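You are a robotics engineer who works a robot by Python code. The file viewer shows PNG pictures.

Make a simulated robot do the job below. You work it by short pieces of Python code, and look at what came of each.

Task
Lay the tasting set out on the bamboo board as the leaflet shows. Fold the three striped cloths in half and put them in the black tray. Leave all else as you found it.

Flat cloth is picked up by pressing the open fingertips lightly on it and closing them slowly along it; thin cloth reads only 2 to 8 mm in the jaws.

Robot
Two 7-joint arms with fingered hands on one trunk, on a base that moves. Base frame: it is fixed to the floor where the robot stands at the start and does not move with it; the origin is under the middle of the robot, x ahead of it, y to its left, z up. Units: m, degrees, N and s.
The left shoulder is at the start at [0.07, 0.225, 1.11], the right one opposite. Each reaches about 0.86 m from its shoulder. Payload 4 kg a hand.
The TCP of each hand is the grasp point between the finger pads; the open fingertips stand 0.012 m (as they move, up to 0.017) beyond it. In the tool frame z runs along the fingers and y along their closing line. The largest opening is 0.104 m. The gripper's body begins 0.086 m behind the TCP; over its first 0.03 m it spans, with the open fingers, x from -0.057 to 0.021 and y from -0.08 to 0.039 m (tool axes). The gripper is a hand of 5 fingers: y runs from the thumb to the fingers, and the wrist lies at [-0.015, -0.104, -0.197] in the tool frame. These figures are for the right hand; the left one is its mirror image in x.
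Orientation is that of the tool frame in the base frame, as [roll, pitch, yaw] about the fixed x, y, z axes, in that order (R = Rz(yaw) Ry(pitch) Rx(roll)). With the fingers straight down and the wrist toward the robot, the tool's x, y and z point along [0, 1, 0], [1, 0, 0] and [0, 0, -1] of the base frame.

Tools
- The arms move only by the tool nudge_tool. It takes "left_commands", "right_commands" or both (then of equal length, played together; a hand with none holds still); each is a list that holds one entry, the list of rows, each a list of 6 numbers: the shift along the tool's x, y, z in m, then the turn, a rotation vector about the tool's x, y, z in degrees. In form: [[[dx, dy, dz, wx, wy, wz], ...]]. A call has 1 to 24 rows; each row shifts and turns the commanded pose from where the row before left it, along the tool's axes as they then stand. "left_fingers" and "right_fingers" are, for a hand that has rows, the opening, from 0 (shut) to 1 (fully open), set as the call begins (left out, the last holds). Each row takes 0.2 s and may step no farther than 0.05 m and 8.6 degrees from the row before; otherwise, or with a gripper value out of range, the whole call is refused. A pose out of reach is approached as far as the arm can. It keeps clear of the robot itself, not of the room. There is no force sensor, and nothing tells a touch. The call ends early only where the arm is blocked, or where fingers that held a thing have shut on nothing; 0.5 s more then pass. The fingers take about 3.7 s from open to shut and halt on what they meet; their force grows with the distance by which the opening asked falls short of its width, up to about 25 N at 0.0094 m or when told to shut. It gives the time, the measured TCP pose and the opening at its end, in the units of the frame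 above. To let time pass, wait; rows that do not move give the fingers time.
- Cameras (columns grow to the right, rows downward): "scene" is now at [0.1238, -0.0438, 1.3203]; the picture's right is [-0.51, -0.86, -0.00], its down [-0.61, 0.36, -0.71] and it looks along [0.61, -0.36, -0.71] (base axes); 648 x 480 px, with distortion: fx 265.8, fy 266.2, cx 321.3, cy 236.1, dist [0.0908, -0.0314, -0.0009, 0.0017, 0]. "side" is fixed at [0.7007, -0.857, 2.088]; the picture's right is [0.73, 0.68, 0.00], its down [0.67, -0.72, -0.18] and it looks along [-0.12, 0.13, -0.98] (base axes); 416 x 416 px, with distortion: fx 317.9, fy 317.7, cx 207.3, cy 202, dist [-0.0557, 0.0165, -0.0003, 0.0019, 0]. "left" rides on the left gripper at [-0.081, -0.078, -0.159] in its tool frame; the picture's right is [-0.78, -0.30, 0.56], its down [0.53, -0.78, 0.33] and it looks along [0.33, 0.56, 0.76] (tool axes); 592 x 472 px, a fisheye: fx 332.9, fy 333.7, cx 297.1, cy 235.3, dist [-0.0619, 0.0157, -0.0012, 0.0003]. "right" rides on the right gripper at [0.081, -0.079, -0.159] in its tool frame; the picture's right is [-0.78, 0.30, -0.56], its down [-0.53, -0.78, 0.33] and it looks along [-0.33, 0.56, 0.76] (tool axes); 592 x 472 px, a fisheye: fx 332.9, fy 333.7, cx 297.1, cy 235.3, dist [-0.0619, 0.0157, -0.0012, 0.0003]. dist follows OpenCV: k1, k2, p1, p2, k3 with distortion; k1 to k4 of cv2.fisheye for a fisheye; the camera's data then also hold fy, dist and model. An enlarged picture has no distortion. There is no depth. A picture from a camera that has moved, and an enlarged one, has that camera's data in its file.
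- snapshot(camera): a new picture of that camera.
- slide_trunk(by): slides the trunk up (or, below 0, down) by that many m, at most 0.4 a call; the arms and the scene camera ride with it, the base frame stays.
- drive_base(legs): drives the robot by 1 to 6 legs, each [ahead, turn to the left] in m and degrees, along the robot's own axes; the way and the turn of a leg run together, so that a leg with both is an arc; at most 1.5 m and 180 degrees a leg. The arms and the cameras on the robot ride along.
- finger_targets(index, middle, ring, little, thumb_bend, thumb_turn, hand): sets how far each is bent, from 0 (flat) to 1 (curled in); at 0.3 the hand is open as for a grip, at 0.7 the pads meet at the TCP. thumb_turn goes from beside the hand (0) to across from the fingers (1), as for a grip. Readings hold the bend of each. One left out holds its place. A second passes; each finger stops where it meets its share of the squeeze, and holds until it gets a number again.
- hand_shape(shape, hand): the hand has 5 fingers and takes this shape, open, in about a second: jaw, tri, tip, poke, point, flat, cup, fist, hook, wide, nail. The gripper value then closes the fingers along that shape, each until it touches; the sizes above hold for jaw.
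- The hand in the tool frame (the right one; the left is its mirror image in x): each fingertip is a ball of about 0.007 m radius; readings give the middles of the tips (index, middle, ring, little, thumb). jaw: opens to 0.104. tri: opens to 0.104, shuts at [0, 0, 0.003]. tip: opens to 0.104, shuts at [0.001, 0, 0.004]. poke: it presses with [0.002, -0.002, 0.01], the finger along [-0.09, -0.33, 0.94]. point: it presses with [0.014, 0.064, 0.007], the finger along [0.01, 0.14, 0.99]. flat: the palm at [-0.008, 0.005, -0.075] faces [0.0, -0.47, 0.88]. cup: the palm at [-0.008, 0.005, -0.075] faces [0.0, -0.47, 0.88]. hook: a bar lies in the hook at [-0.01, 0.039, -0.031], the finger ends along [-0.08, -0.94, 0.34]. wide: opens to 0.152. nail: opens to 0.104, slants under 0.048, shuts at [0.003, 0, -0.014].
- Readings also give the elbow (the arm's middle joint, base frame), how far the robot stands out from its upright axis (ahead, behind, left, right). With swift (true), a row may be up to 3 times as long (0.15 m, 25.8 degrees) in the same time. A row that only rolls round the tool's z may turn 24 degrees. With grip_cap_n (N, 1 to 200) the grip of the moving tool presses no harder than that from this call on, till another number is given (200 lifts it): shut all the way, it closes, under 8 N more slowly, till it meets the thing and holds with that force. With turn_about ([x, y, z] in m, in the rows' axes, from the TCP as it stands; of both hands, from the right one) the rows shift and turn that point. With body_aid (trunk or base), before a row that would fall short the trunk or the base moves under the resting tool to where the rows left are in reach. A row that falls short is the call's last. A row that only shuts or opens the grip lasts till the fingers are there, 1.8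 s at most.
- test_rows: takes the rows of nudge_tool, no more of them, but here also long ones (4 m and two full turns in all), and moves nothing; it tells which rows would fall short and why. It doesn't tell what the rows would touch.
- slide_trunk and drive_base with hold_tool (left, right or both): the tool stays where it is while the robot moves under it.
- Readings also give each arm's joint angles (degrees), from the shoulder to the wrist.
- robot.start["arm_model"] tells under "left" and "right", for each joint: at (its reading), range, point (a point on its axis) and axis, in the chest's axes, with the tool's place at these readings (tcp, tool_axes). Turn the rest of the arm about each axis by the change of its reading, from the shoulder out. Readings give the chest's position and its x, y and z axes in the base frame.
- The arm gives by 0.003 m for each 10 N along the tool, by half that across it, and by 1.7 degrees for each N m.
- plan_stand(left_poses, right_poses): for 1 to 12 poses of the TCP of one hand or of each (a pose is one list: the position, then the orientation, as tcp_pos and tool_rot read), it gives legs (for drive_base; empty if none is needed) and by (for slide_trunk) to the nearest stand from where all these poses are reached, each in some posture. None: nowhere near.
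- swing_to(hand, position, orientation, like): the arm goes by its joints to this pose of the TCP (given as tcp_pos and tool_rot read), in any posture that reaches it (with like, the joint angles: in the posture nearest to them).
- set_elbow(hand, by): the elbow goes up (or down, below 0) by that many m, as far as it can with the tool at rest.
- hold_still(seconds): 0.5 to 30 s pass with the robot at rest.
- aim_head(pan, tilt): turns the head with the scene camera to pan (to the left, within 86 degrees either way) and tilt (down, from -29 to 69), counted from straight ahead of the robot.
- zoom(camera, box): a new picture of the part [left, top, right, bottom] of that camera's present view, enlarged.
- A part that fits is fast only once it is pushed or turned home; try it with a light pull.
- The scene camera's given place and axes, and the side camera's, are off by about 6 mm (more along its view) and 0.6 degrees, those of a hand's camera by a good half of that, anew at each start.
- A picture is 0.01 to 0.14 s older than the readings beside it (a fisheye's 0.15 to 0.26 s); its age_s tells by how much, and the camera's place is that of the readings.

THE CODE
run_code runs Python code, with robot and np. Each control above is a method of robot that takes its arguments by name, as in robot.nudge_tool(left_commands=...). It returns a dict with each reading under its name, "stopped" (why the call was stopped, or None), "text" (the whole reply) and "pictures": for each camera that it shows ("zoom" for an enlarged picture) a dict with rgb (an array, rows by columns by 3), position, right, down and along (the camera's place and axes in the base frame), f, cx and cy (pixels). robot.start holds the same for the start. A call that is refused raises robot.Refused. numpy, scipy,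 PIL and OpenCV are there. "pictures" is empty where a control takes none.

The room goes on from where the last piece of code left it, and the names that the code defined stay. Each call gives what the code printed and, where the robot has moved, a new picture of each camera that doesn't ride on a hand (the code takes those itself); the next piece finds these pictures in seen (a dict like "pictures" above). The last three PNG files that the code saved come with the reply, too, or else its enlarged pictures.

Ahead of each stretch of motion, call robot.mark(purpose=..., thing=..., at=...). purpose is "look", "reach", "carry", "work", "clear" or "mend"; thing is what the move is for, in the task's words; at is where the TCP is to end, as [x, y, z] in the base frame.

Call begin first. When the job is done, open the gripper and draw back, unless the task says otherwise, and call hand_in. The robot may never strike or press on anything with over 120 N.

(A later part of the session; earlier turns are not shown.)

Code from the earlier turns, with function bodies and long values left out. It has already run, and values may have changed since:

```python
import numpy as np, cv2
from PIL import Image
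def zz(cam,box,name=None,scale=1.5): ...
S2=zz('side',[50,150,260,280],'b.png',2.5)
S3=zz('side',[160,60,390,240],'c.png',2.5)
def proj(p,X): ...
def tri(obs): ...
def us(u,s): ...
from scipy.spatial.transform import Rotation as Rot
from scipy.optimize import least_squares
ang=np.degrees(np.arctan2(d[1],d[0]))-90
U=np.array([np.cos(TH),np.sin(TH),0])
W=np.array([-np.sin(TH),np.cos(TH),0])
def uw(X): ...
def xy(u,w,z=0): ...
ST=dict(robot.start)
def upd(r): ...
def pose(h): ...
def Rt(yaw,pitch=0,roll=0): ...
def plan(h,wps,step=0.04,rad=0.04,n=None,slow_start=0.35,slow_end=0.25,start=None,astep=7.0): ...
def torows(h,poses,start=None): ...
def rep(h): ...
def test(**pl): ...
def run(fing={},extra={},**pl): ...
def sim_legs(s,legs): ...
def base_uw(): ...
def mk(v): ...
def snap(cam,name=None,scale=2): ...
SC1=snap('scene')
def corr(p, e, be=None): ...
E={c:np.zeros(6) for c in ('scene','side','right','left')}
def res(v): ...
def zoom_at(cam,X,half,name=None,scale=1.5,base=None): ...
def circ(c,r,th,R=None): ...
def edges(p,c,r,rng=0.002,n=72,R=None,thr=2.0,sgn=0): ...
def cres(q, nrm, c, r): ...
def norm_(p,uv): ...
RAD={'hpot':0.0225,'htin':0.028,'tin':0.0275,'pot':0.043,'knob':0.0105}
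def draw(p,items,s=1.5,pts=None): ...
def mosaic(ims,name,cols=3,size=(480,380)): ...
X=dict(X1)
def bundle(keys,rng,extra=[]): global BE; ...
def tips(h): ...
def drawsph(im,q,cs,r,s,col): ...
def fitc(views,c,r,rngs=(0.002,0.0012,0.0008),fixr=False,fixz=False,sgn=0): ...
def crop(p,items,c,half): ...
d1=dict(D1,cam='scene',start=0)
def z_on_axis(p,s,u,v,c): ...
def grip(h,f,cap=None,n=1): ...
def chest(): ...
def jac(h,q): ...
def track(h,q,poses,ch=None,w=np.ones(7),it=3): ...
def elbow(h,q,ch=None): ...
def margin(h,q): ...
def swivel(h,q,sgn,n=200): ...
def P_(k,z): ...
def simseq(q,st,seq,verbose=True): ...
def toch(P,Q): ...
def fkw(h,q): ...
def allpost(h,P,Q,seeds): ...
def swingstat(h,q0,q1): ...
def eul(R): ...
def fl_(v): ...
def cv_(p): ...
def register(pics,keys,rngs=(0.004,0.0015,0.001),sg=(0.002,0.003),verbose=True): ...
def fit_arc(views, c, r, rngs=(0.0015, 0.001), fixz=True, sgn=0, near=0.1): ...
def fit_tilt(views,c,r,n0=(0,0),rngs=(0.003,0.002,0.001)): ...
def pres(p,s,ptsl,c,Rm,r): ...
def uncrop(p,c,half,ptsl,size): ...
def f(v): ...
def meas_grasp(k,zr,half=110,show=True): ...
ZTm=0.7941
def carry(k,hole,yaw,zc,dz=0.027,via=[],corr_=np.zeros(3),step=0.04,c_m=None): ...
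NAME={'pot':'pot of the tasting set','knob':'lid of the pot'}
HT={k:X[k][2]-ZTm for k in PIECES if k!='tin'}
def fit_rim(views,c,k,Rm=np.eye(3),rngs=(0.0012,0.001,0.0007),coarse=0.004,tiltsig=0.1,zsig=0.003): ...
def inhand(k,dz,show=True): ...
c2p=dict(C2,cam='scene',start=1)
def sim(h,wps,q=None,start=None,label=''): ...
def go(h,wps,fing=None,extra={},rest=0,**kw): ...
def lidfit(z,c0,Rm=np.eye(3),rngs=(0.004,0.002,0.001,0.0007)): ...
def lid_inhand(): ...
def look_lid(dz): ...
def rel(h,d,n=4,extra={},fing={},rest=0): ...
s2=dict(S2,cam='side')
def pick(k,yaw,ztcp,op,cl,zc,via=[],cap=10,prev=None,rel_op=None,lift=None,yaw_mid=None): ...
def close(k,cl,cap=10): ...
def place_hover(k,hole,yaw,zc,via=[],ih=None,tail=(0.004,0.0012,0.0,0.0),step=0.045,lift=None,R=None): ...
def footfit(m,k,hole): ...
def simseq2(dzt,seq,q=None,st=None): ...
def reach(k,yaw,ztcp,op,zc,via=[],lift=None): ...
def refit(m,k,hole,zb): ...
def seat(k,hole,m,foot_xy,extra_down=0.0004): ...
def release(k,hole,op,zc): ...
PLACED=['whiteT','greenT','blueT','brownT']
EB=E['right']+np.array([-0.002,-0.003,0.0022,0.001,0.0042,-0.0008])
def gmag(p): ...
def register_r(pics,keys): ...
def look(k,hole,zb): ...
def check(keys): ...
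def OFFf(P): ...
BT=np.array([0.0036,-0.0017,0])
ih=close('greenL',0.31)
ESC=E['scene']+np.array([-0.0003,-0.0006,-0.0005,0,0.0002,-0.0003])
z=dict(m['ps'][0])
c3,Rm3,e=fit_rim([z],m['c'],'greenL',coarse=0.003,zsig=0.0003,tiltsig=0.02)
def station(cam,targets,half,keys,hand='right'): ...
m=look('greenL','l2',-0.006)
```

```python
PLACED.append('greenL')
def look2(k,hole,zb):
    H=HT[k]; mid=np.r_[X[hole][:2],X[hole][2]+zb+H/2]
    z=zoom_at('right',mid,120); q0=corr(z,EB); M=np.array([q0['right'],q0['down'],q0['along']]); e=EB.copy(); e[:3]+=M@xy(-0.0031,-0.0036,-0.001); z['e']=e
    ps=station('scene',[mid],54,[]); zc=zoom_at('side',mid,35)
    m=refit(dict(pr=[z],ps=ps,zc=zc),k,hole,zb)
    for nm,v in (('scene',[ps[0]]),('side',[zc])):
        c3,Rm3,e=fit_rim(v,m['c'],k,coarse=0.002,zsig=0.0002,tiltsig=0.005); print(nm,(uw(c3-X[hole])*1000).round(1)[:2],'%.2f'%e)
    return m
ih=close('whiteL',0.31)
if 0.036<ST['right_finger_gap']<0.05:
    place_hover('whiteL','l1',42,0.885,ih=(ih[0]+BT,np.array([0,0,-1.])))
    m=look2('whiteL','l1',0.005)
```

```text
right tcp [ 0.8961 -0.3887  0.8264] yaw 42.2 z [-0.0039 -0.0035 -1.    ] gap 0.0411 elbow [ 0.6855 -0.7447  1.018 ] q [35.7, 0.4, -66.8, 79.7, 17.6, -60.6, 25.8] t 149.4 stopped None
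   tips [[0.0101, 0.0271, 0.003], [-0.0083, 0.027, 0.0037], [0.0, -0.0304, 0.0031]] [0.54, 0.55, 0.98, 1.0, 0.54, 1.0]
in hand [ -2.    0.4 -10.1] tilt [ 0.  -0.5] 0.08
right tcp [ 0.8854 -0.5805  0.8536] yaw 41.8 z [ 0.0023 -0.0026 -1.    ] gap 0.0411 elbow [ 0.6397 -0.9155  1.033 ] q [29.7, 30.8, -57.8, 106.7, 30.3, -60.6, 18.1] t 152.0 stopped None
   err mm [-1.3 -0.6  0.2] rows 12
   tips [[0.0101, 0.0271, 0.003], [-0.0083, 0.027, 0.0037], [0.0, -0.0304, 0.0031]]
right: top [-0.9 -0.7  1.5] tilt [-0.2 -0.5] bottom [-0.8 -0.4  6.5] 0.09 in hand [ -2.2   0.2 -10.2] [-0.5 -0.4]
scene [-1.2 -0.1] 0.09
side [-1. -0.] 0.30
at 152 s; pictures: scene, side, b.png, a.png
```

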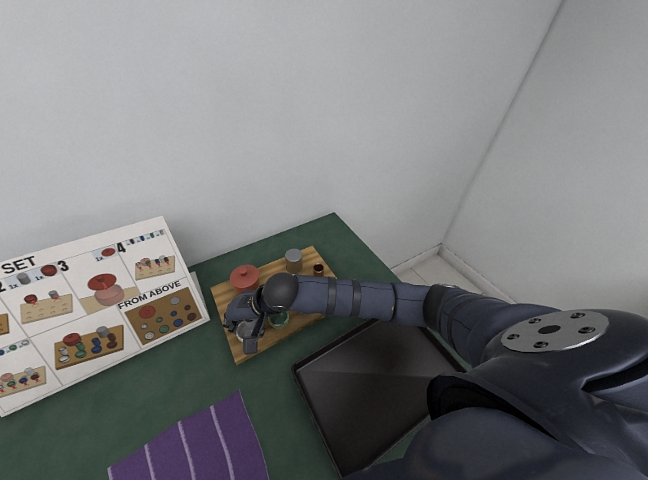

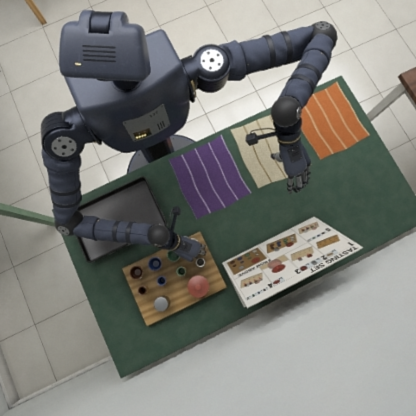

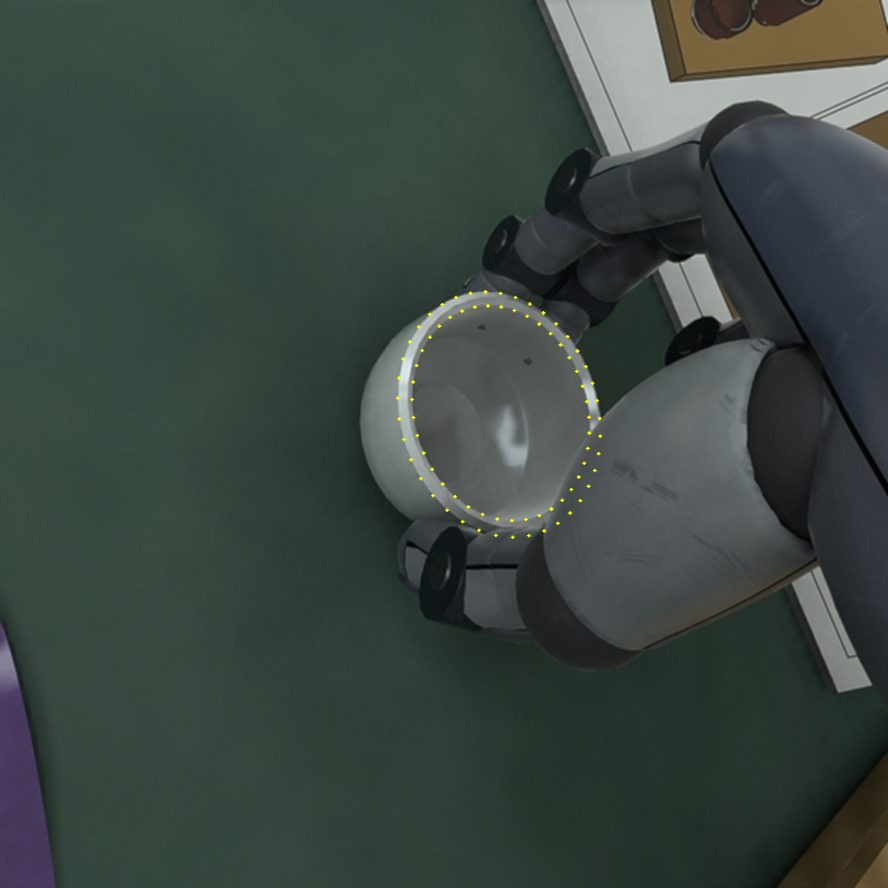

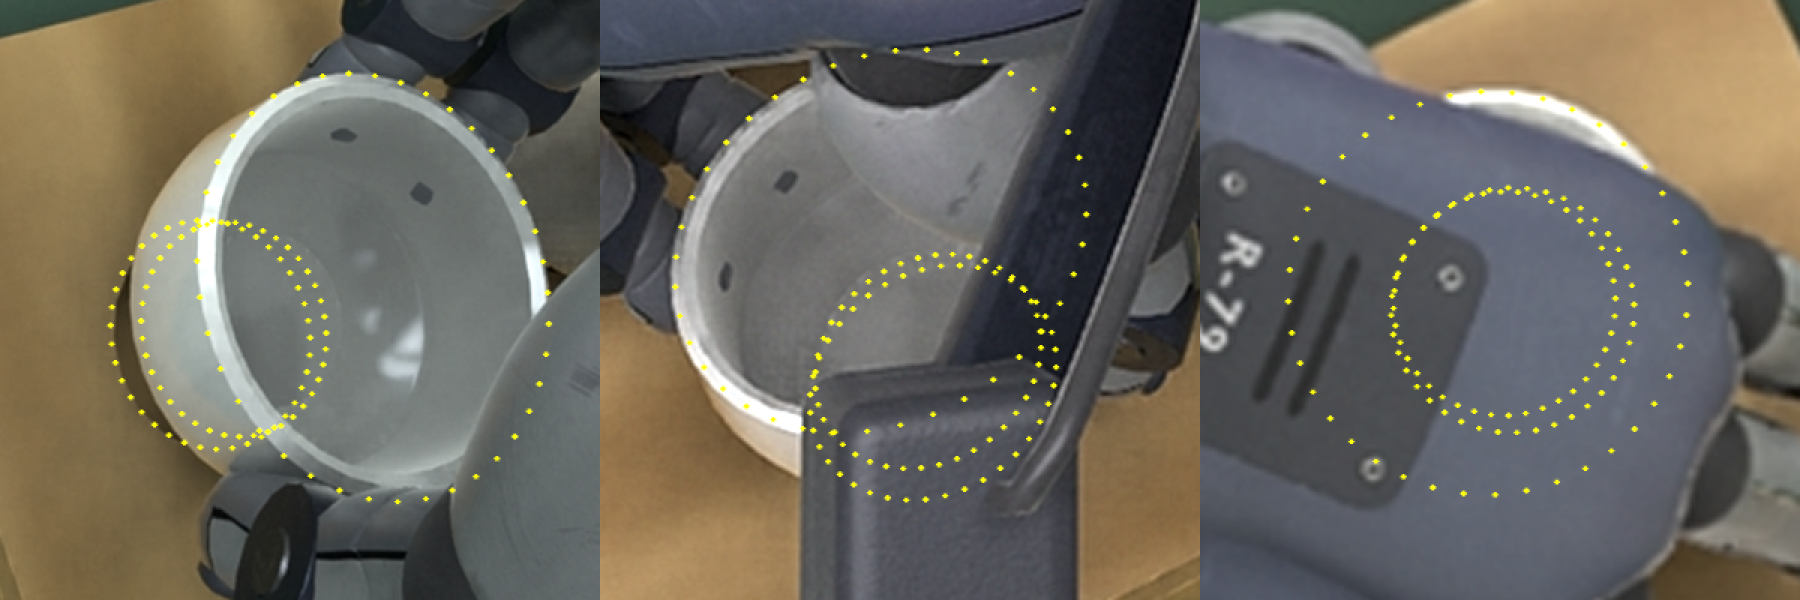

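```python
m['Rm']=np.eye(3)
seat('whiteL','l1',m,X['l1']+xy(-0.0011,-0.0001),extra_down=0.0008)
m=look2('whiteL','l1',-0.006)
if m['cb'][2]-X['l1'][2]<-0.004:
    release('whiteL','l1',0.65,0.92)
def ortho(p,u0,u1,w0,w1,z=None,res=0.001,grid=0.05,gain=1.0):
    z=ZTm+0.002 if z is None else z
    us_=np.arange(u1,u0,-res); ws=np.arange(w1,w0,-res); Wg,Ug=np.meshgrid(ws,us_)
    P=Ug[...,None]*U+Wg[...,None]*W+np.array([0,0,z]); a=proj(cv_(p),P.reshape(-1,3)).reshape(Ug.shape+(2,)).astype(np.float32)
    im=np.clip(cv2.remap(p['rgb'],a[...,0],a[...,1],cv2.INTER_CUBIC)*gain,0,255).astype(np.uint8)
    if grid:
        for u in np.arange(np.ceil(u0/grid)*grid,u1,grid):
            y=int(round((u1-u)/res)); cv2.putText(im,'%.2f'%u,(0,y),0,0.38,(255,255,0),1)
            for w in np.arange(np.ceil(w0/grid)*grid,w1,grid): cv2.drawMarker(im,(int(round((w1-w)/res)),y),(255,255,0),cv2.MARKER_CROSS,5,1)
        for w in np.arange(np.ceil(w0/grid)*grid,w1,grid): cv2.putText(im,'%.2f'%w,(int((w1-w)/res)-16,10),0,0.36,(255,255,0),1)
    return im
Image.fromarray(ortho(dict(S3,cam='side'),0.46,0.90,-0.60,0.40,res=0.0007)).save('b.png')
Image.fromarray(ortho(dict(S2,cam='side'),0.46,0.92,-1.08,-0.45,z=ZTm+0.028,res=0.0006,gain=1.3)).save('c.png')
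```

```text
shift [1.1 0.1 0. ] down -12.3 turn 0.0
right tcp [ 0.8864 -0.5802  0.8418] yaw 41.8 z [ 0.0036 -0.0014 -1.    ] gap 0.0411 elbow [ 0.6377 -0.9131  1.03  ] q [29.0, 30.4, -58.1, 104.9, 29.7, -58.8, 17.6] t 153.5 stopped None
   err mm [-0.1  0.2  0.5] rows 6
right: top [ 0.1 -0.4  0.6] tilt [-0.2 -0.6] bottom [ 0.3  0.  -5.4] 0.07 in hand [ -2.2   0.3 -10.1] [-0.5 -0.4]
scene [-0.5  0.1] 0.11
side [-0.7  0.7] 0.53
right tcp [ 0.8866 -0.58    0.8417] yaw 41.8 z [ 0.0023 -0.0026 -1.    ] gap 0.0687 elbow [ 0.6377 -0.9131  1.03  ] q [29.1, 30.4, -58.1, 104.9, 29.7, -58.9, 17.6] t 155.0 stopped None
   tips [[0.0091, 0.0415, 0.0044], [-0.0088, 0.0409, 0.0038], [-0.0001, -0.0421, 0.0028]] [0.44, 0.44, 0.96, 0.97, 0.44, 0.99]
at 155 s; pictures: scene, side, a.png, b.png, c.png
```

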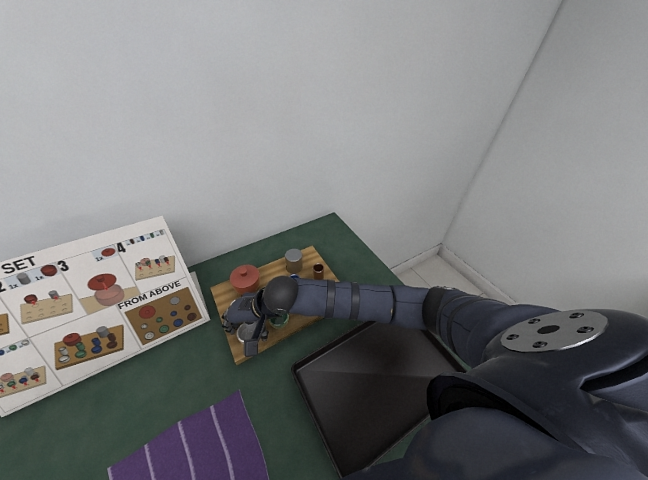

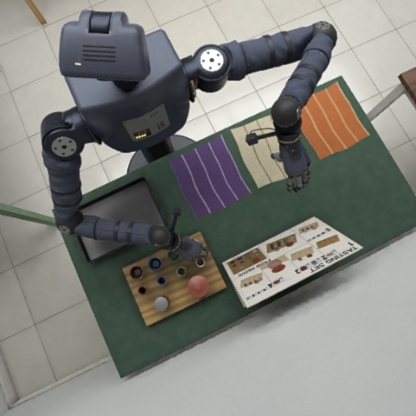

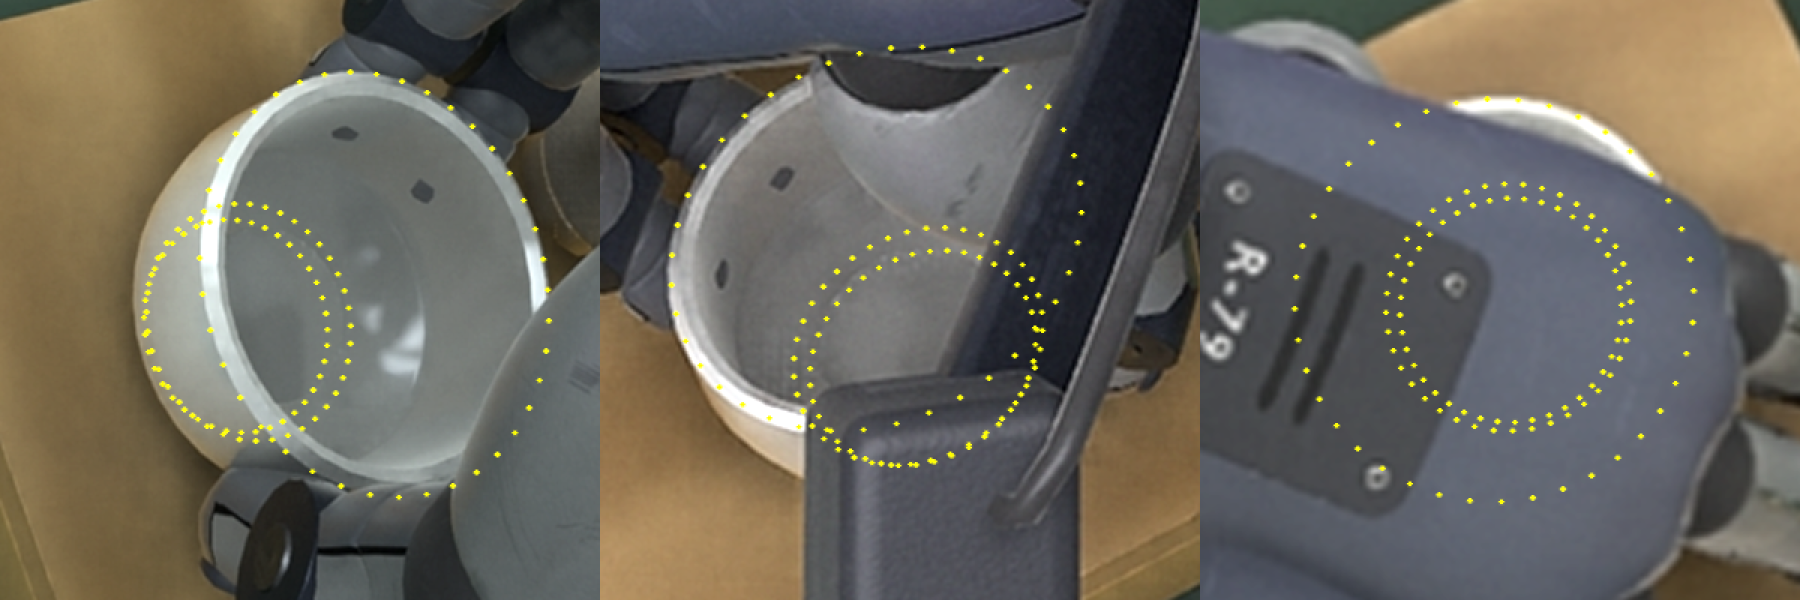

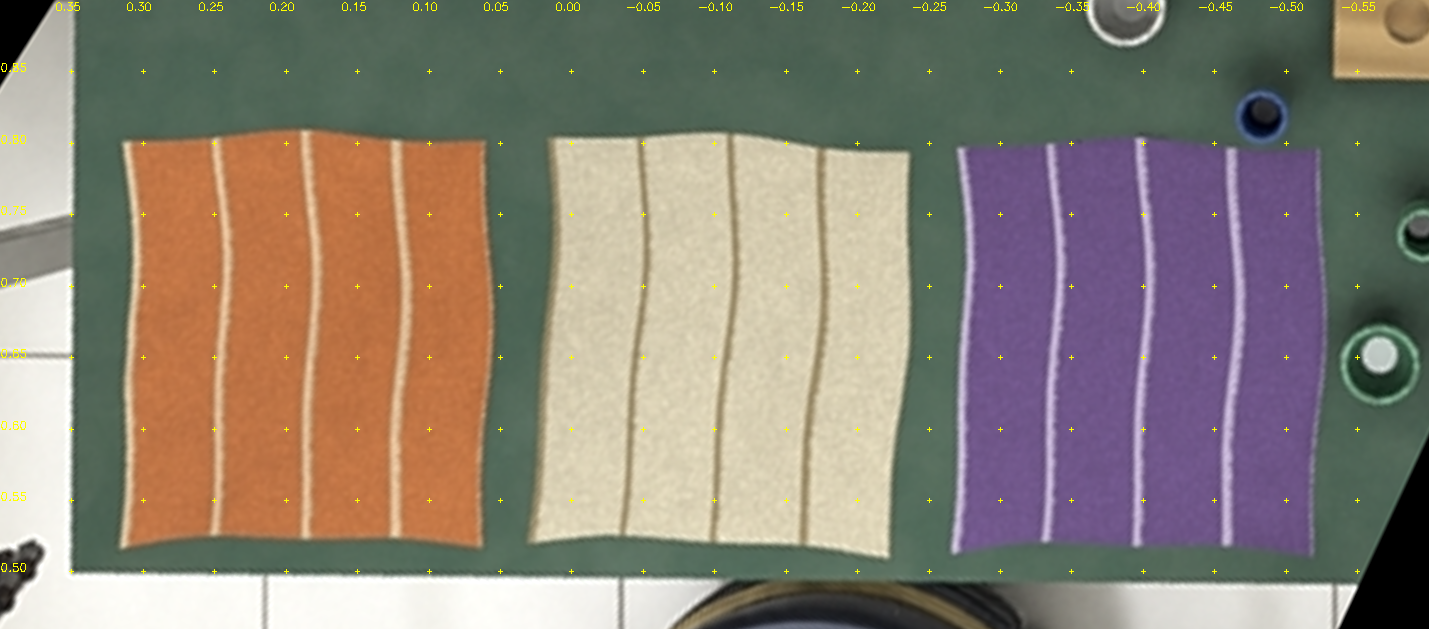

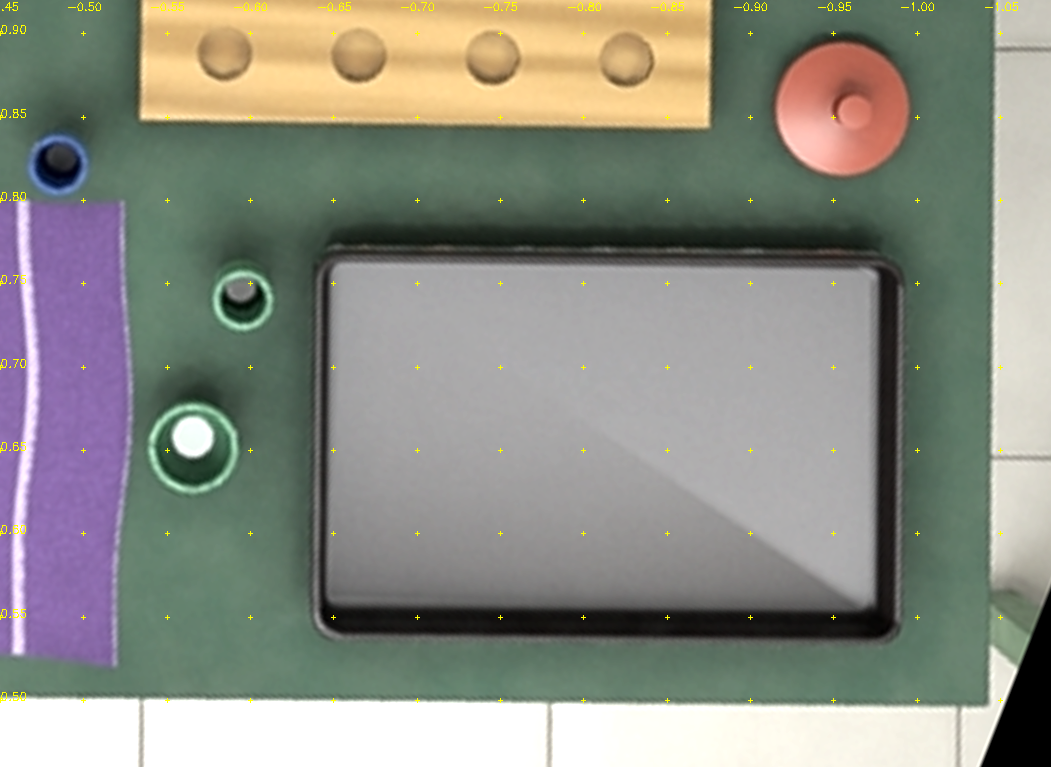

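```python
BETA=10
def pairposes(C,R,half,beta=None):
    beta=BETA if beta is None else beta; out={}
    for h,s in (('left',1),('right',-1)):
        # R is a tool-like frame: x to the left, y ahead, z down
        out[h]=(C+R[:,0]*s*half, R@Rot.from_euler('z',s*beta,degrees=True).as_matrix())
    return out
pp=pairposes(xy(0.66,-0.4,0.81),Rt(0),0.1); print(uw(pp['left'][1][:,1]),uw(pp['right'][1][:,1]),uw(pp['left'][0]))
def planpair(wps,start,half,**kw):
    kw.setdefault('step',0.035); kw.setdefault('astep',5.0)
    pl=plan('right',wps,start=start,**kw); ps=[pairposes(c,R,half) for c,R in pl]
    return {h:[a[h] for a in ps] for h in ('left','right')}
def chest_at(u,w,hd,z): return xy(u,w,z),Rot.from_euler('z',hd+ang,degrees=True).as_matrix()
def ride(ps,a,b): 
    T=b[1]@a[1].T; return (b[0]+T@(ps[0]-a[0]),T@ps[1])
def simpair(Q,pl,ch,label):
    for h in pl:
        o=track(h,Q[h],pl[h],ch=ch,it=2); A_=np.array([a for a,_ in o]); mg=np.array([margin(h,a) for a in A_]).min(0); Q[h]=A_[-1]
        print(label,h[0],'err %.4f'%max(e for _,e in o),Q[h].round(0),'el',elbow(h,Q[h],ch).round(2),'margin j%d %.0f'%(mg.argmin()+1,mg.min()))
def fullsim(bu,bw,zc,heads,ht):
    Q={h:np.array(ST[h+'_joint angles']) for h in ('left','right')}; cur={h:pose(h) for h in Q}; ch=chest()
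    g=xy(0.82,-0.72,1.03); pl={'right':plan('right',[(cur['right'][0]+[0,0,.08],None),(g,Rt(10))],start=cur['right'])}; simpair(Q,pl,ch,'out'); cur['right']=pl['right'][-1]
    for wc,hd in zip((-0.395,-0.105,0.185),heads):
        c2=chest_at(bu,bw,hd,zc); cur={h:ride(cur[h],ch,c2) for h in cur}; ch=c2
        C=xy(0.66,wc,0.808); pp=pairposes(C,Rt(0),0.098)
        pl={h:plan(h,[(pp[h][0]+[0,0,.06],pp[h][1]),(pp[h][0],None)],start=cur[h]) for h in cur}; simpair(Q,pl,ch,'pinch %.1f'%wc)
        d=(C-xy(bu,bw,0.808)); Cl=xy(bu,bw,0.99)+d*min(1,0.52/np.linalg.norm(d))
        pl=planpair([(C+[0,0,0.16],None),(Cl,Rt(hd*0.6))],(C,Rt(0)),0.098); simpair(Q,pl,ch,'   lift')
        c2=chest_at(bu,bw,ht,zc); st=ride((Cl,Rt(hd*0.6)),ch,c2); ch=c2
        pl=planpair([(xy(0.75,-0.81,0.98),Rt(0)),(xy(0.59,-0.81,0.82),None),(xy(0.57,-0.79,0.92),None)],st,0.098); simpair(Q,pl,ch,'   lay'); cur={h:pl[h][-1] for h in pl}
fullsim(0.25,-0.32,1.20,(-8,18,35),-35)
```

```text
[ 0.9848 -0.1736  0.    ] [0.9848 0.1736 0.    ] [ 0.66 -0.3   0.81]
out r err 0.0000 [ 29.  52. -36. 144.  37. -94.  51.] el [ 0.6  -1.01  1.1 ] margin j4 0
pinch -0.4 l err 0.0049 [ 56.  37. -97. 126.  15. -87.  94.] el [0.6  0.04 1.04] margin j4 0
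pinch -0.4 r err 0.0000 [ 22.  40. -52. 124.  16. -74.  45.] el [ 0.37 -0.77  0.96] margin j4 2
   lift l err 0.0000 [  75.   38.  -78.  138.   46. -100.   85.] el [0.64 0.04 1.13] margin j4 6
   lift r err 0.0000 [  42.   34.  -42.  139.   37. -108.   51.] el [ 0.46 -0.75  1.  ] margin j4 5
   lay l err 0.0000 [  70.   -8.  -85.   87.   34. -112.  109.] el [ 0.65 -0.41  1.09] margin j6 3
   lay r err 0.0002 [ 42.  47. -31.  89.  72. -73. -24.] el [ 0.18 -0.83  1.04] margin j4 8
pinch -0.1 l err 0.0000 [ 65.  55. -97. 114.  35. -44.  52.] el [0.34 0.22 1.11] margin j6 4
pinch -0.1 r err 0.0001 [  24.   15.  -62.  115.   -6. -100.   68.] el [ 0.54 -0.53  0.91] margin j6 7
   lift l err 0.0000 [ 86.  61. -88. 131.  57. -68.  59.] el [0.33 0.24 1.19] margin j4 13
   lift r err 0.1105 [  31.   11.  -63.  127.   -1. -112.   62.] el [ 0.57 -0.5   0.92] margin j6 3
   lay l err 0.0000 [  78.   -8.  -93.   87.   45. -107.  116.] el [ 0.66 -0.41  1.13] margin j6 8
   lay r err 0.2467 [ 71.  60. -78.  89.  93. -50. -21.] el [ 0.16 -0.87  1.14] margin j6 3
pinch 0.2 l err 0.0003 [ 71.  36. -91.  51. 112. -41. -45.] el [0.29 0.2  1.11] margin j6 10
pinch 0.2 r err 0.0001 [ 63.  -8. -88.  63.  27. -89. 100.] el [ 0.63 -0.24  1.05] margin j2 15
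   lift l err 0.0001 [ 101.   66. -105.  116.   71.  -51.   34.] el [0.13 0.23 1.22] margin j4 28
   lift r err 0.0000 [  75.   10.  -78.  110.   40. -108.   90.] el [ 0.72 -0.31  1.12] margin j6 7
   lay l err 0.0000 [  87.   -9. -102.   87.   57.  -98.  123.] el [ 0.66 -0.42  1.18] margin j2 11
   lay r err 0.0001 [ 62.  58. -64.  89.  88. -56. -21.] el [ 0.16 -0.86  1.12] margin j6 10
at 155 s; pictures: none, as the robot has not moved
```

```python
fullsim(0.26,-0.30,1.281,(-12,18,35),-35)
print(); fullsim(0.24,-0.31,1.25,(-12,18,35),-35)
```

```text
out r err 0.0000 [ 29.  52. -36. 144.  37. -94.  51.] el [ 0.6  -1.01  1.1 ] margin j4 0
pinch -0.4 l err 0.0065 [  48.   35. -101.  116.    5.  -82.  100.] el [0.61 0.03 1.09] margin j4 0
pinch -0.4 r err 0.0000 [ 17.  37. -56. 112.  11. -60.  41.] el [ 0.33 -0.74  1.02] margin j4 2
   lift l err 0.0000 [ 65.  40. -87. 137.  30. -94.  87.] el [0.65 0.05 1.17] margin j4 7
   lift r err 0.0000 [ 31.  37. -48. 136.  24. -95.  48.] el [ 0.39 -0.75  1.05] margin j4 8
   lay l err 0.0000 [  60.  -12.  -88.   76.   25. -104.  108.] el [ 0.62 -0.39  1.12] margin j2 7
   lay r err 0.0003 [ 38.  47. -36.  81.  75. -62. -33.] el [ 0.18 -0.81  1.11] margin j4 11
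pinch -0.1 l err 0.0000 [  60.   49. -104.  106.   19.  -39.   65.] el [0.37 0.22 1.16] margin j6 12
pinch -0.1 r err 0.0001 [ 12.  15. -57. 108. -16. -86.  66.] el [ 0.49 -0.54  0.97] margin j6 21
   lift l err 0.0000 [  80.   58. -100.  131.   40.  -63.   69.] el [0.35 0.25 1.25] margin j4 13
   lift r err 0.0000 [  26.   12.  -47.  127.    1. -110.   47.] el [ 0.56 -0.49  0.99] margin j6 4
   lay l err 0.0000 [ 68. -13. -97.  76.  37. -99. 115.] el [ 0.63 -0.4   1.16] margin j2 7
   lay r err 0.0001 [ 32.  40. -21.  81.  66. -71. -36.] el [ 0.2  -0.78  1.07] margin j6 7
pinch 0.2 l err 0.0021 [ 65.  32. -98.  45. 123. -32. -55.] el [0.31 0.2  1.16] margin j2 13
pinch 0.2 r err 0.0001 [ 30. -18. -45.  57. -27. -80.  75.] el [ 0.51 -0.25  1.02] margin j2 5
   lift l err 0.0003 [ 107.   59. -129.  114.   58.  -35.   49.] el [0.18 0.25 1.32] margin j3 17
   lift r err 0.0000 [  27.   -8.  -45.  108.  -15. -107.   43.] el [ 0.54 -0.3   1.  ] margin j2 4
   lay l err 0.0000 [  82.  -16. -112.   76.   55.  -89.  125.] el [ 0.64 -0.42  1.23] margin j2 3
   lay r err 0.0001 [ 30.  32. -10.  81.  58. -78. -40.] el [ 0.22 -0.76  1.05] margin j6 9

out r err 0.0000 [ 29.  52. -36. 144.  37. -94.  51.] el [ 0.6  -1.01  1.1 ] margin j4 0
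pinch -0.4 l err 0.0044 [ 49.  38. -96. 120.   8. -82.  95.] el [0.59 0.04 1.07] margin j4 0
pinch -0.4 r err 0.0000 [ 22.  35. -55. 113.  15. -65.  40.] el [ 0.34 -0.74  0.99] margin j4 2
   lift l err 0.0000 [ 66.  43. -80. 137.  36. -94.  82.] el [0.63 0.05 1.15] margin j4 7
   lift r err 0.0000 [  37.   32.  -47.  133.   28. -100.   48.] el [ 0.41 -0.74  1.03] margin j4 11
   lay l err 0.0000 [  63.   -9.  -85.   81.   27. -107.  106.] el [ 0.62 -0.39  1.1 ] margin j6 8
   lay r err 0.0002 [ 41.  45. -35.  82.  73. -66. -29.] el [ 0.18 -0.82  1.08] margin j4 13
pinch -0.1 l err 0.0000 [ 60.  50. -98. 106.  29. -40.  56.] el [0.35 0.21 1.13] margin j6 9
pinch -0.1 r err 0.0001 [ 18.  15. -58. 109. -11. -90.  66.] el [ 0.5  -0.54  0.95] margin j6 17
   lift l err 0.0000 [ 80.  58. -92. 128.  47. -65.  62.] el [0.34 0.24 1.22] margin j4 16
   lift r err 0.0000 [  33.   11.  -47.  125.    6. -113.   48.] el [ 0.57 -0.49  0.98] margin j6 1
   lay l err 0.0000 [  71.   -9.  -94.   81.   38. -102.  113.] el [ 0.64 -0.4   1.14] margin j2 11
   lay r err 0.0002 [ 36.  38. -22.  82.  65. -74. -32.] el [ 0.19 -0.79  1.05] margin j6 4
pinch 0.2 l err 0.0007 [ 66.  30. -91.  42. 117. -38. -52.] el [0.3  0.19 1.13] margin j6 14
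pinch 0.2 r err 0.0001 [ 35. -17. -46.  58. -21. -83.  74.] el [ 0.52 -0.25  1.  ] margin j2 6
   lift l err 0.0002 [  99.   62. -113.  115.   63.  -44.   42.] el [0.14 0.24 1.27] margin j4 29
   lift r err 0.0000 [  33.   -6.  -46.  110.  -10. -113.   45.] el [ 0.55 -0.3   0.98] margin j6 2
   lay l err 0.0000 [  82.  -11. -106.   81.   52.  -94.  122.] el [ 0.64 -0.41  1.2 ] margin j2 9
   lay r err 0.0001 [ 34.  32. -13.  82.  58. -80. -36.] el [ 0.21 -0.77  1.03] margin j6 4
at 155 s; pictures: none, as the robot has not moved
```

```python
p,R=pose('right')
robot.mark(purpose='clear',thing=NAME['whiteL'],at=fl_(xy(0.84,-0.70,0.95)))
go('right',[(np.r_[p[:2],0.93],None),(xy(0.84,-0.70,0.95),Rt(15))],fing=0.56 if False else None,rad=0.03)
ims=check([('whiteL','l1')]); mosaic(ims,'a.png',2,(400,400))
tgt=np.array([0.25,-0.31,-12])
def mk(v): return [[-0.06,v[0]],[v[1],0],[-0.06,v[2]]]
s=least_squares(lambda v:(sim_legs(base_uw(),mk(v))-tgt)*[1,1,.01],[-60,-0.2,50]); legs=[[float(a),float(b)] for a,b in mk(s.x)]; print(legs,s.cost)
robot.mark(purpose='reach',thing='purple striped cloth',at=fl_(xy(0.66,-0.49,0.81)))
r=upd(robot.drive_base(legs=legs)); print(base_uw(),r['stopped']); rep('left'); rep('right')
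upd(robot.aim_head(pan=0,tilt=55))
```

```text
right tcp [ 0.8395 -0.7     0.9496] yaw 14.8 z [ 0.0021 -0.0012 -1.    ] gap 0.0687 elbow [ 0.5852 -0.9996  1.075 ] q [22.3, 48.8, -44.1, 133.8, 25.8, -79.5, 45.7] t 157.3 stopped None
   err mm [-0.5  0.  -0.4] rows 9
whiteL rim off [ 0.3  0.4 -0.1] tilt [ 0.2 -0.1] 0.09
[[-0.06, -64.38104625140691], [-0.17393244772061792, 0.0], [-0.06, 52.77418865433619]] 7.696399089019697e-21
[  0.2474  -0.3098 -11.2931] None
left tcp [ 0.7101 -0.0997  1.1705] yaw -11.5 z [ 0. -0. -1.] gap 0.1038 elbow [0.4783 0.2051 1.283 ] q [81.6, 84.0, -60.1, 138.2, 75.6, -83.1, 53.9] t 164.1 stopped None
right tcp [ 0.63   -0.5555  0.9498] yaw 3.8 z [ 0.0017  0.0001 -1.    ] gap 0.0687 elbow [ 0.3221 -0.7997  1.075 ] q [22.3, 48.8, -44.0, 133.8, 25.9, -79.5, 45.5] t 164.1 stopped None
at 165 s; pictures: scene, side, a.png
```

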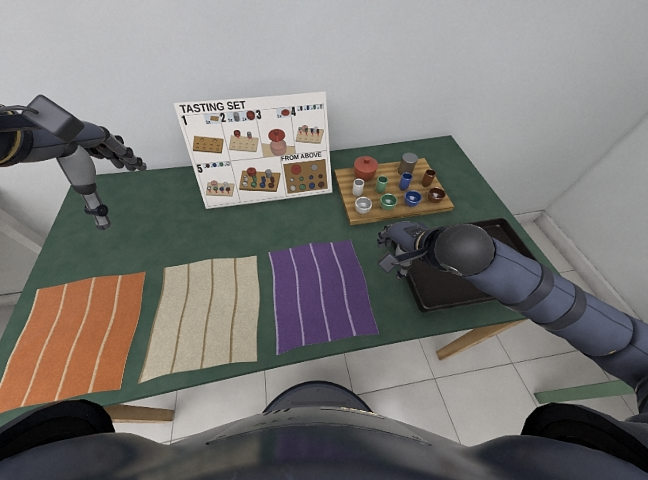

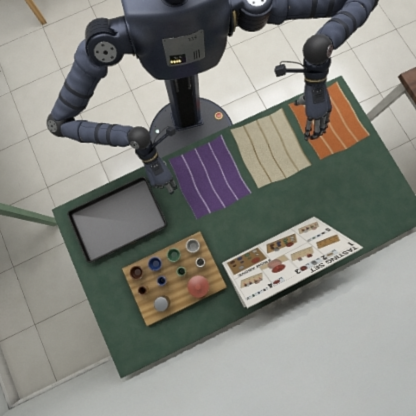

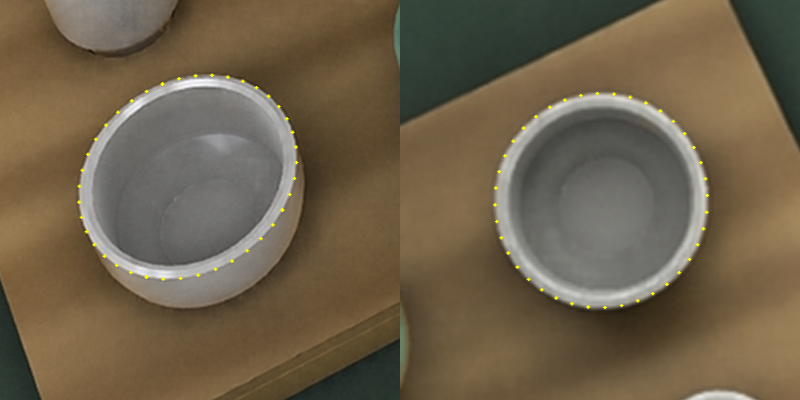

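```python
zb=zoom_at('scene',xy(0.97,-0.7,0.84),80,'a.png',1.5)
zs=zoom_at('scene',xy(0.66,-0.40,0.8),110); zc=zoom_at('side',xy(0.66,-0.40,0.8),65)
print(zs['age_s'])
mosaic([ortho(p_,0.47,0.85,-0.60,-0.2,res=0.0007) for p_ in (zs,zc)],'b.png',2,(572,544))
zt=zoom_at('side',xy(0.65,-0.815,0.81),65)
# tray rim: start view from the front against the top view
c1b=dict(SC1,cam='scene')
print('rim back-left',uw(tri([(cv_(c2p),us(140,2),us(828,2)),(cv_(s2),us(579,2.5),us(570,2.5)),(cv_(d1),us(628,2),us(945,2))])[0]))
print('rim back-right',uw(tri([(cv_(c2p),us(1245,2),us(735,2)),(cv_(s2),us(203,2.5),us(751,2.5))])[0]))
zz('scene',[395,205,545,325],'c.png',1.5)
```

```text
0.045
rim back-left [ 0.7675 -0.649   0.8283]
rim back-right [ 0.7629 -0.98    0.8287]
at 165 s; pictures: a.png, b.png, c.png
```

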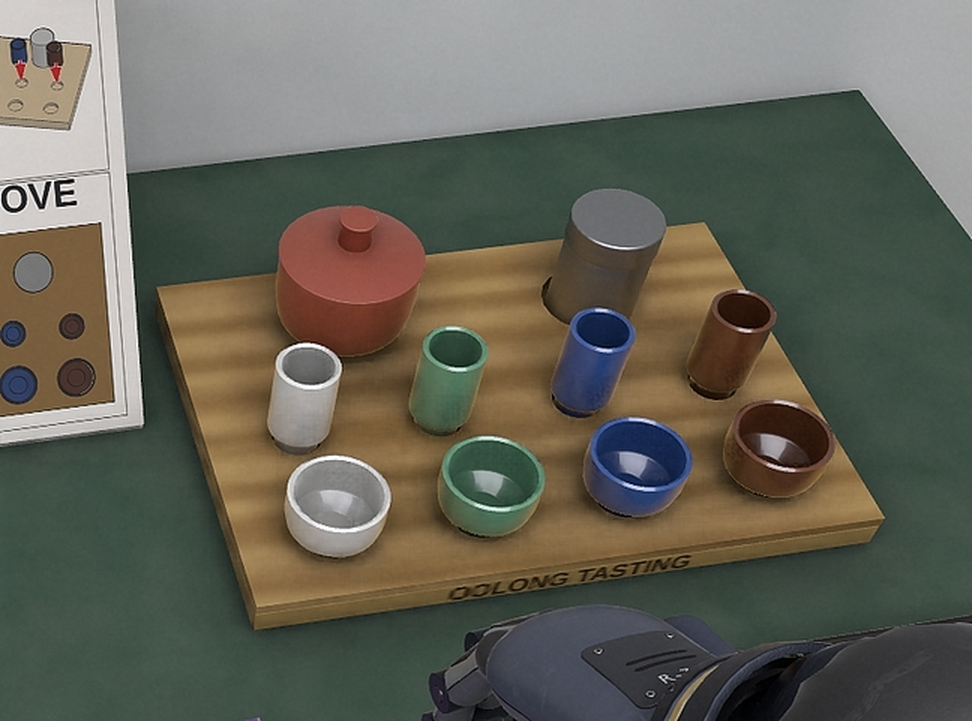

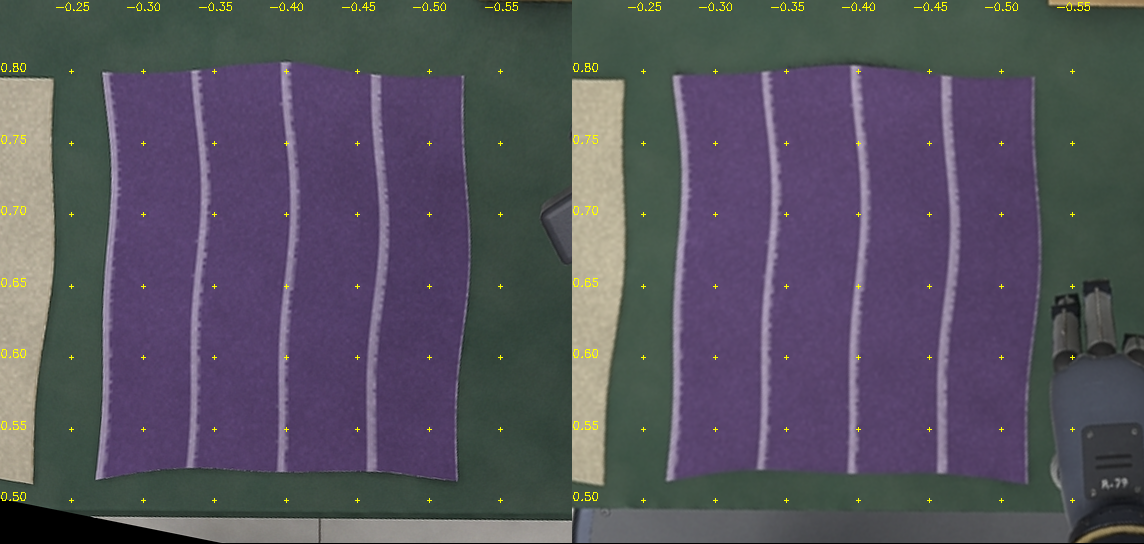

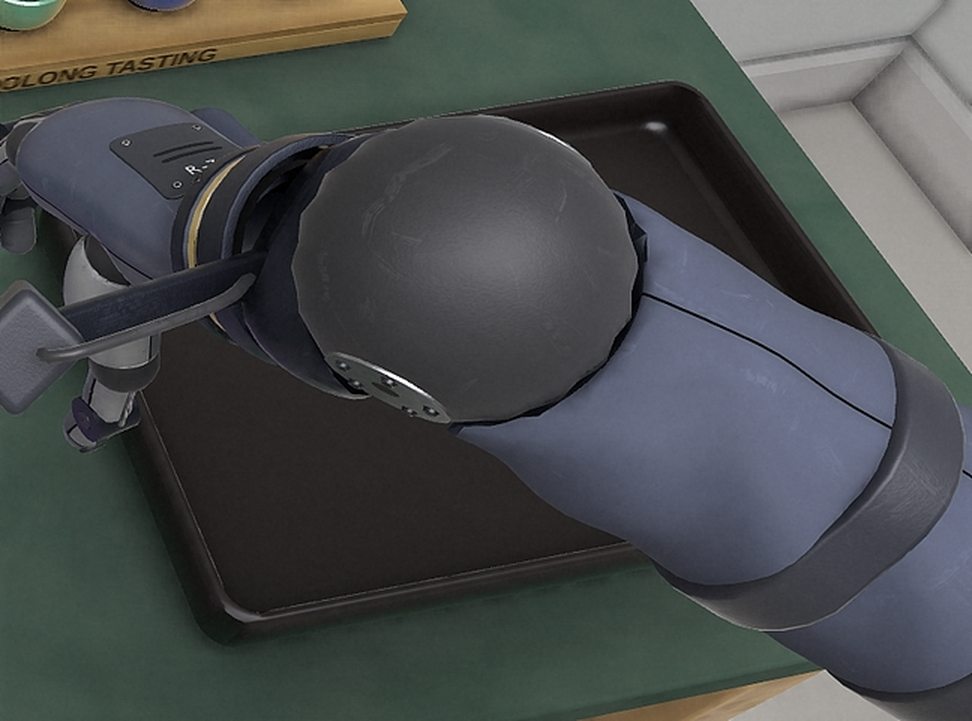

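```python
HALF=0.098
def run2(pl,fing=None,extra={},check=True):
    if check:
        t=robot.test_rows(**{h+'_commands':[torows(h,p)] for h,p in pl.items()})
        if 'fall short' in t['text']: print(t['text']); raise RuntimeError('short')
    return run(**pl,fing={} if fing is None else {h:fing for h in pl},extra=extra)
def both(wl,wr,tail=[],**kw):
    n=max(len(plan('left',wl,**kw)),len(plan('right',wr,**kw)))
    pl={'left':plan('left',wl,n=n,**kw),'right':plan('right',wr,n=n,**kw)}
    for h in pl: pl[h]+=[(pl[h][-1][0]+np.array(t),pl[h][-1][1]) for t in tail]
    return pl
def showtips():
    for h in ('left','right'): print(h,'tips z',tips(h)[[0,1,4],2].round(4),'y',np.array(ST[h+'_fingertips'])[[0,1,4],1],'gap',ST[h+'_finger_gap'])
C=xy(0.6545,-0.396,0.8135); Rc=Rt(0,1.0); pp=pairposes(C,Rc,HALF)
pl=both([(pp['left'][0]+[0,0,.07],pp['left'][1]),(pp['left'][0],None)],[(pp['right'][0]+[0,0,.07],pp['right'][1]),(pp['right'][0],None)],tail=[(0,0,-.003),(0,0,-.005),(0,0,-.006)],step=0.045,rad=0.04)
t=test(**pl)
if 'fall short' not in t['text']:
    upd(robot.hand_shape(shape='tri',hand='left'))
    run2(pl,fing=0.44,check=False); showtips()
    zoom_at('scene',C,110,'a.png'); snap('right','b.png',1.5); snap('left','c.png',1.5)
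```

```text
left hand would fall short: row 3, 4, 5 (row 3: joint 4 at its end (1 is at the shoulder); short by 0.009 m and 0.0 degrees; another posture of the arm reaches the last pose; with body_aid the robot looks for a place from which the rows are in reach)
left fingertips at the last pose, as now bent (base frame): [[0.551, -0.548, 0.806], [0.56, -0.534, 0.805], [0.57, -0.52, 0.809], [0.575, -0.505, 0.828], [0.453, -0.482, 0.805]]
right fingertips at the last pose, as now bent (base frame): [[0.476, -0.695, 0.804], [0.473, -0.712, 0.804], [0.421, -0.719, 0.863], [0.418, -0.73, 0.87], [0.393, -0.688, 0.804]]
at 165 s; pictures: scene, side
```

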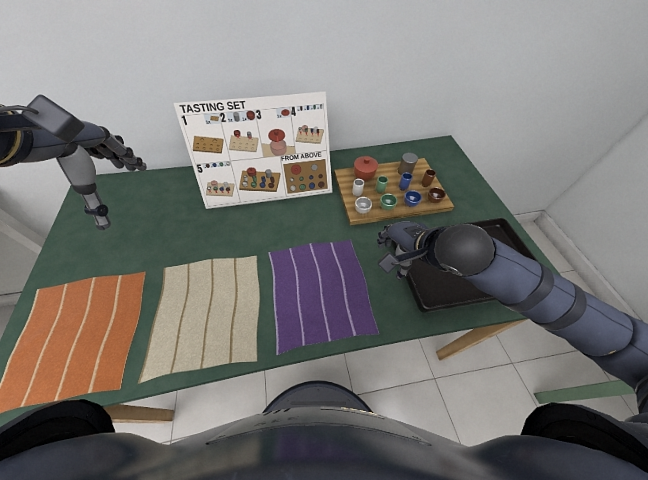

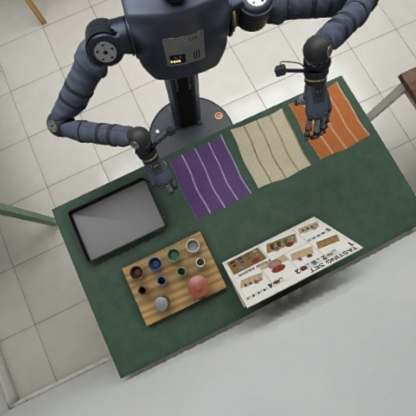

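```python
pl=both([(xy(0.72,-0.19,1.03),Rt(-10)),(pp['left'][0]+[0,0,.06],pp['left'][1]),(pp['left'][0],None)],[(pp['right'][0]+[0,0,.07],pp['right'][1]),(pp['right'][0],None)],tail=[(0,0,-.003),(0,0,-.005),(0,0,-.006)],step=0.045,rad=0.05)
t=test(**pl)
if 'fall short' not in t['text']:
    upd(robot.hand_shape(shape='tri',hand='left'))
    run2(pl,fing=0.44,check=False); showtips()
    zoom_at('scene',C,110,'a.png'); snap('right','b.png',1.5); snap('left','c.png',1.5)
```

```text
every row is in reach
left fingertips at the last pose, as now bent (base frame): [[0.55, -0.548, 0.806], [0.56, -0.534, 0.805], [0.57, -0.52, 0.809], [0.575, -0.505, 0.828], [0.453, -0.482, 0.805]]
right fingertips at the last pose, as now bent (base frame): [[0.476, -0.695, 0.804], [0.473, -0.712, 0.804], [0.421, -0.719, 0.863], [0.418, -0.73, 0.87], [0.393, -0.688, 0.804]]
left tcp [ 0.6537 -0.2991  0.8124] yaw -10.1 z [ 0.008 -0.005 -1.   ] gap 0.0465 elbow [0.5818 0.0359 1.077 ] q [42.9, 36.8, -94.6, 116.8, 2.8, -80.5, 94.4] t 169.9 stopped None
   err mm [-0.8 -1.1  4.9] rows 15
right tcp [ 0.6542 -0.4933  0.8125] yaw 10.0 z [ 0.0164 -0.0024 -0.9999] gap 0.0462 elbow [ 0.3253 -0.7385  1.018 ] q [16.8, 35.5, -55.1, 111.9, 9.7, -61.2, 41.1] t 169.9 stopped None
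   err mm [-0.3  0.7  5. ] rows 15
left tips z [0.8089 0.8098 0.8086] y [ 0.0299  0.0299 -0.0298] gap 0.0465
right tips z [0.8085 0.8096 0.8094] y [ 0.03    0.0301 -0.0315] gap 0.0462
at 170 s; pictures: scene, side, a.png, b.png, c.png
```

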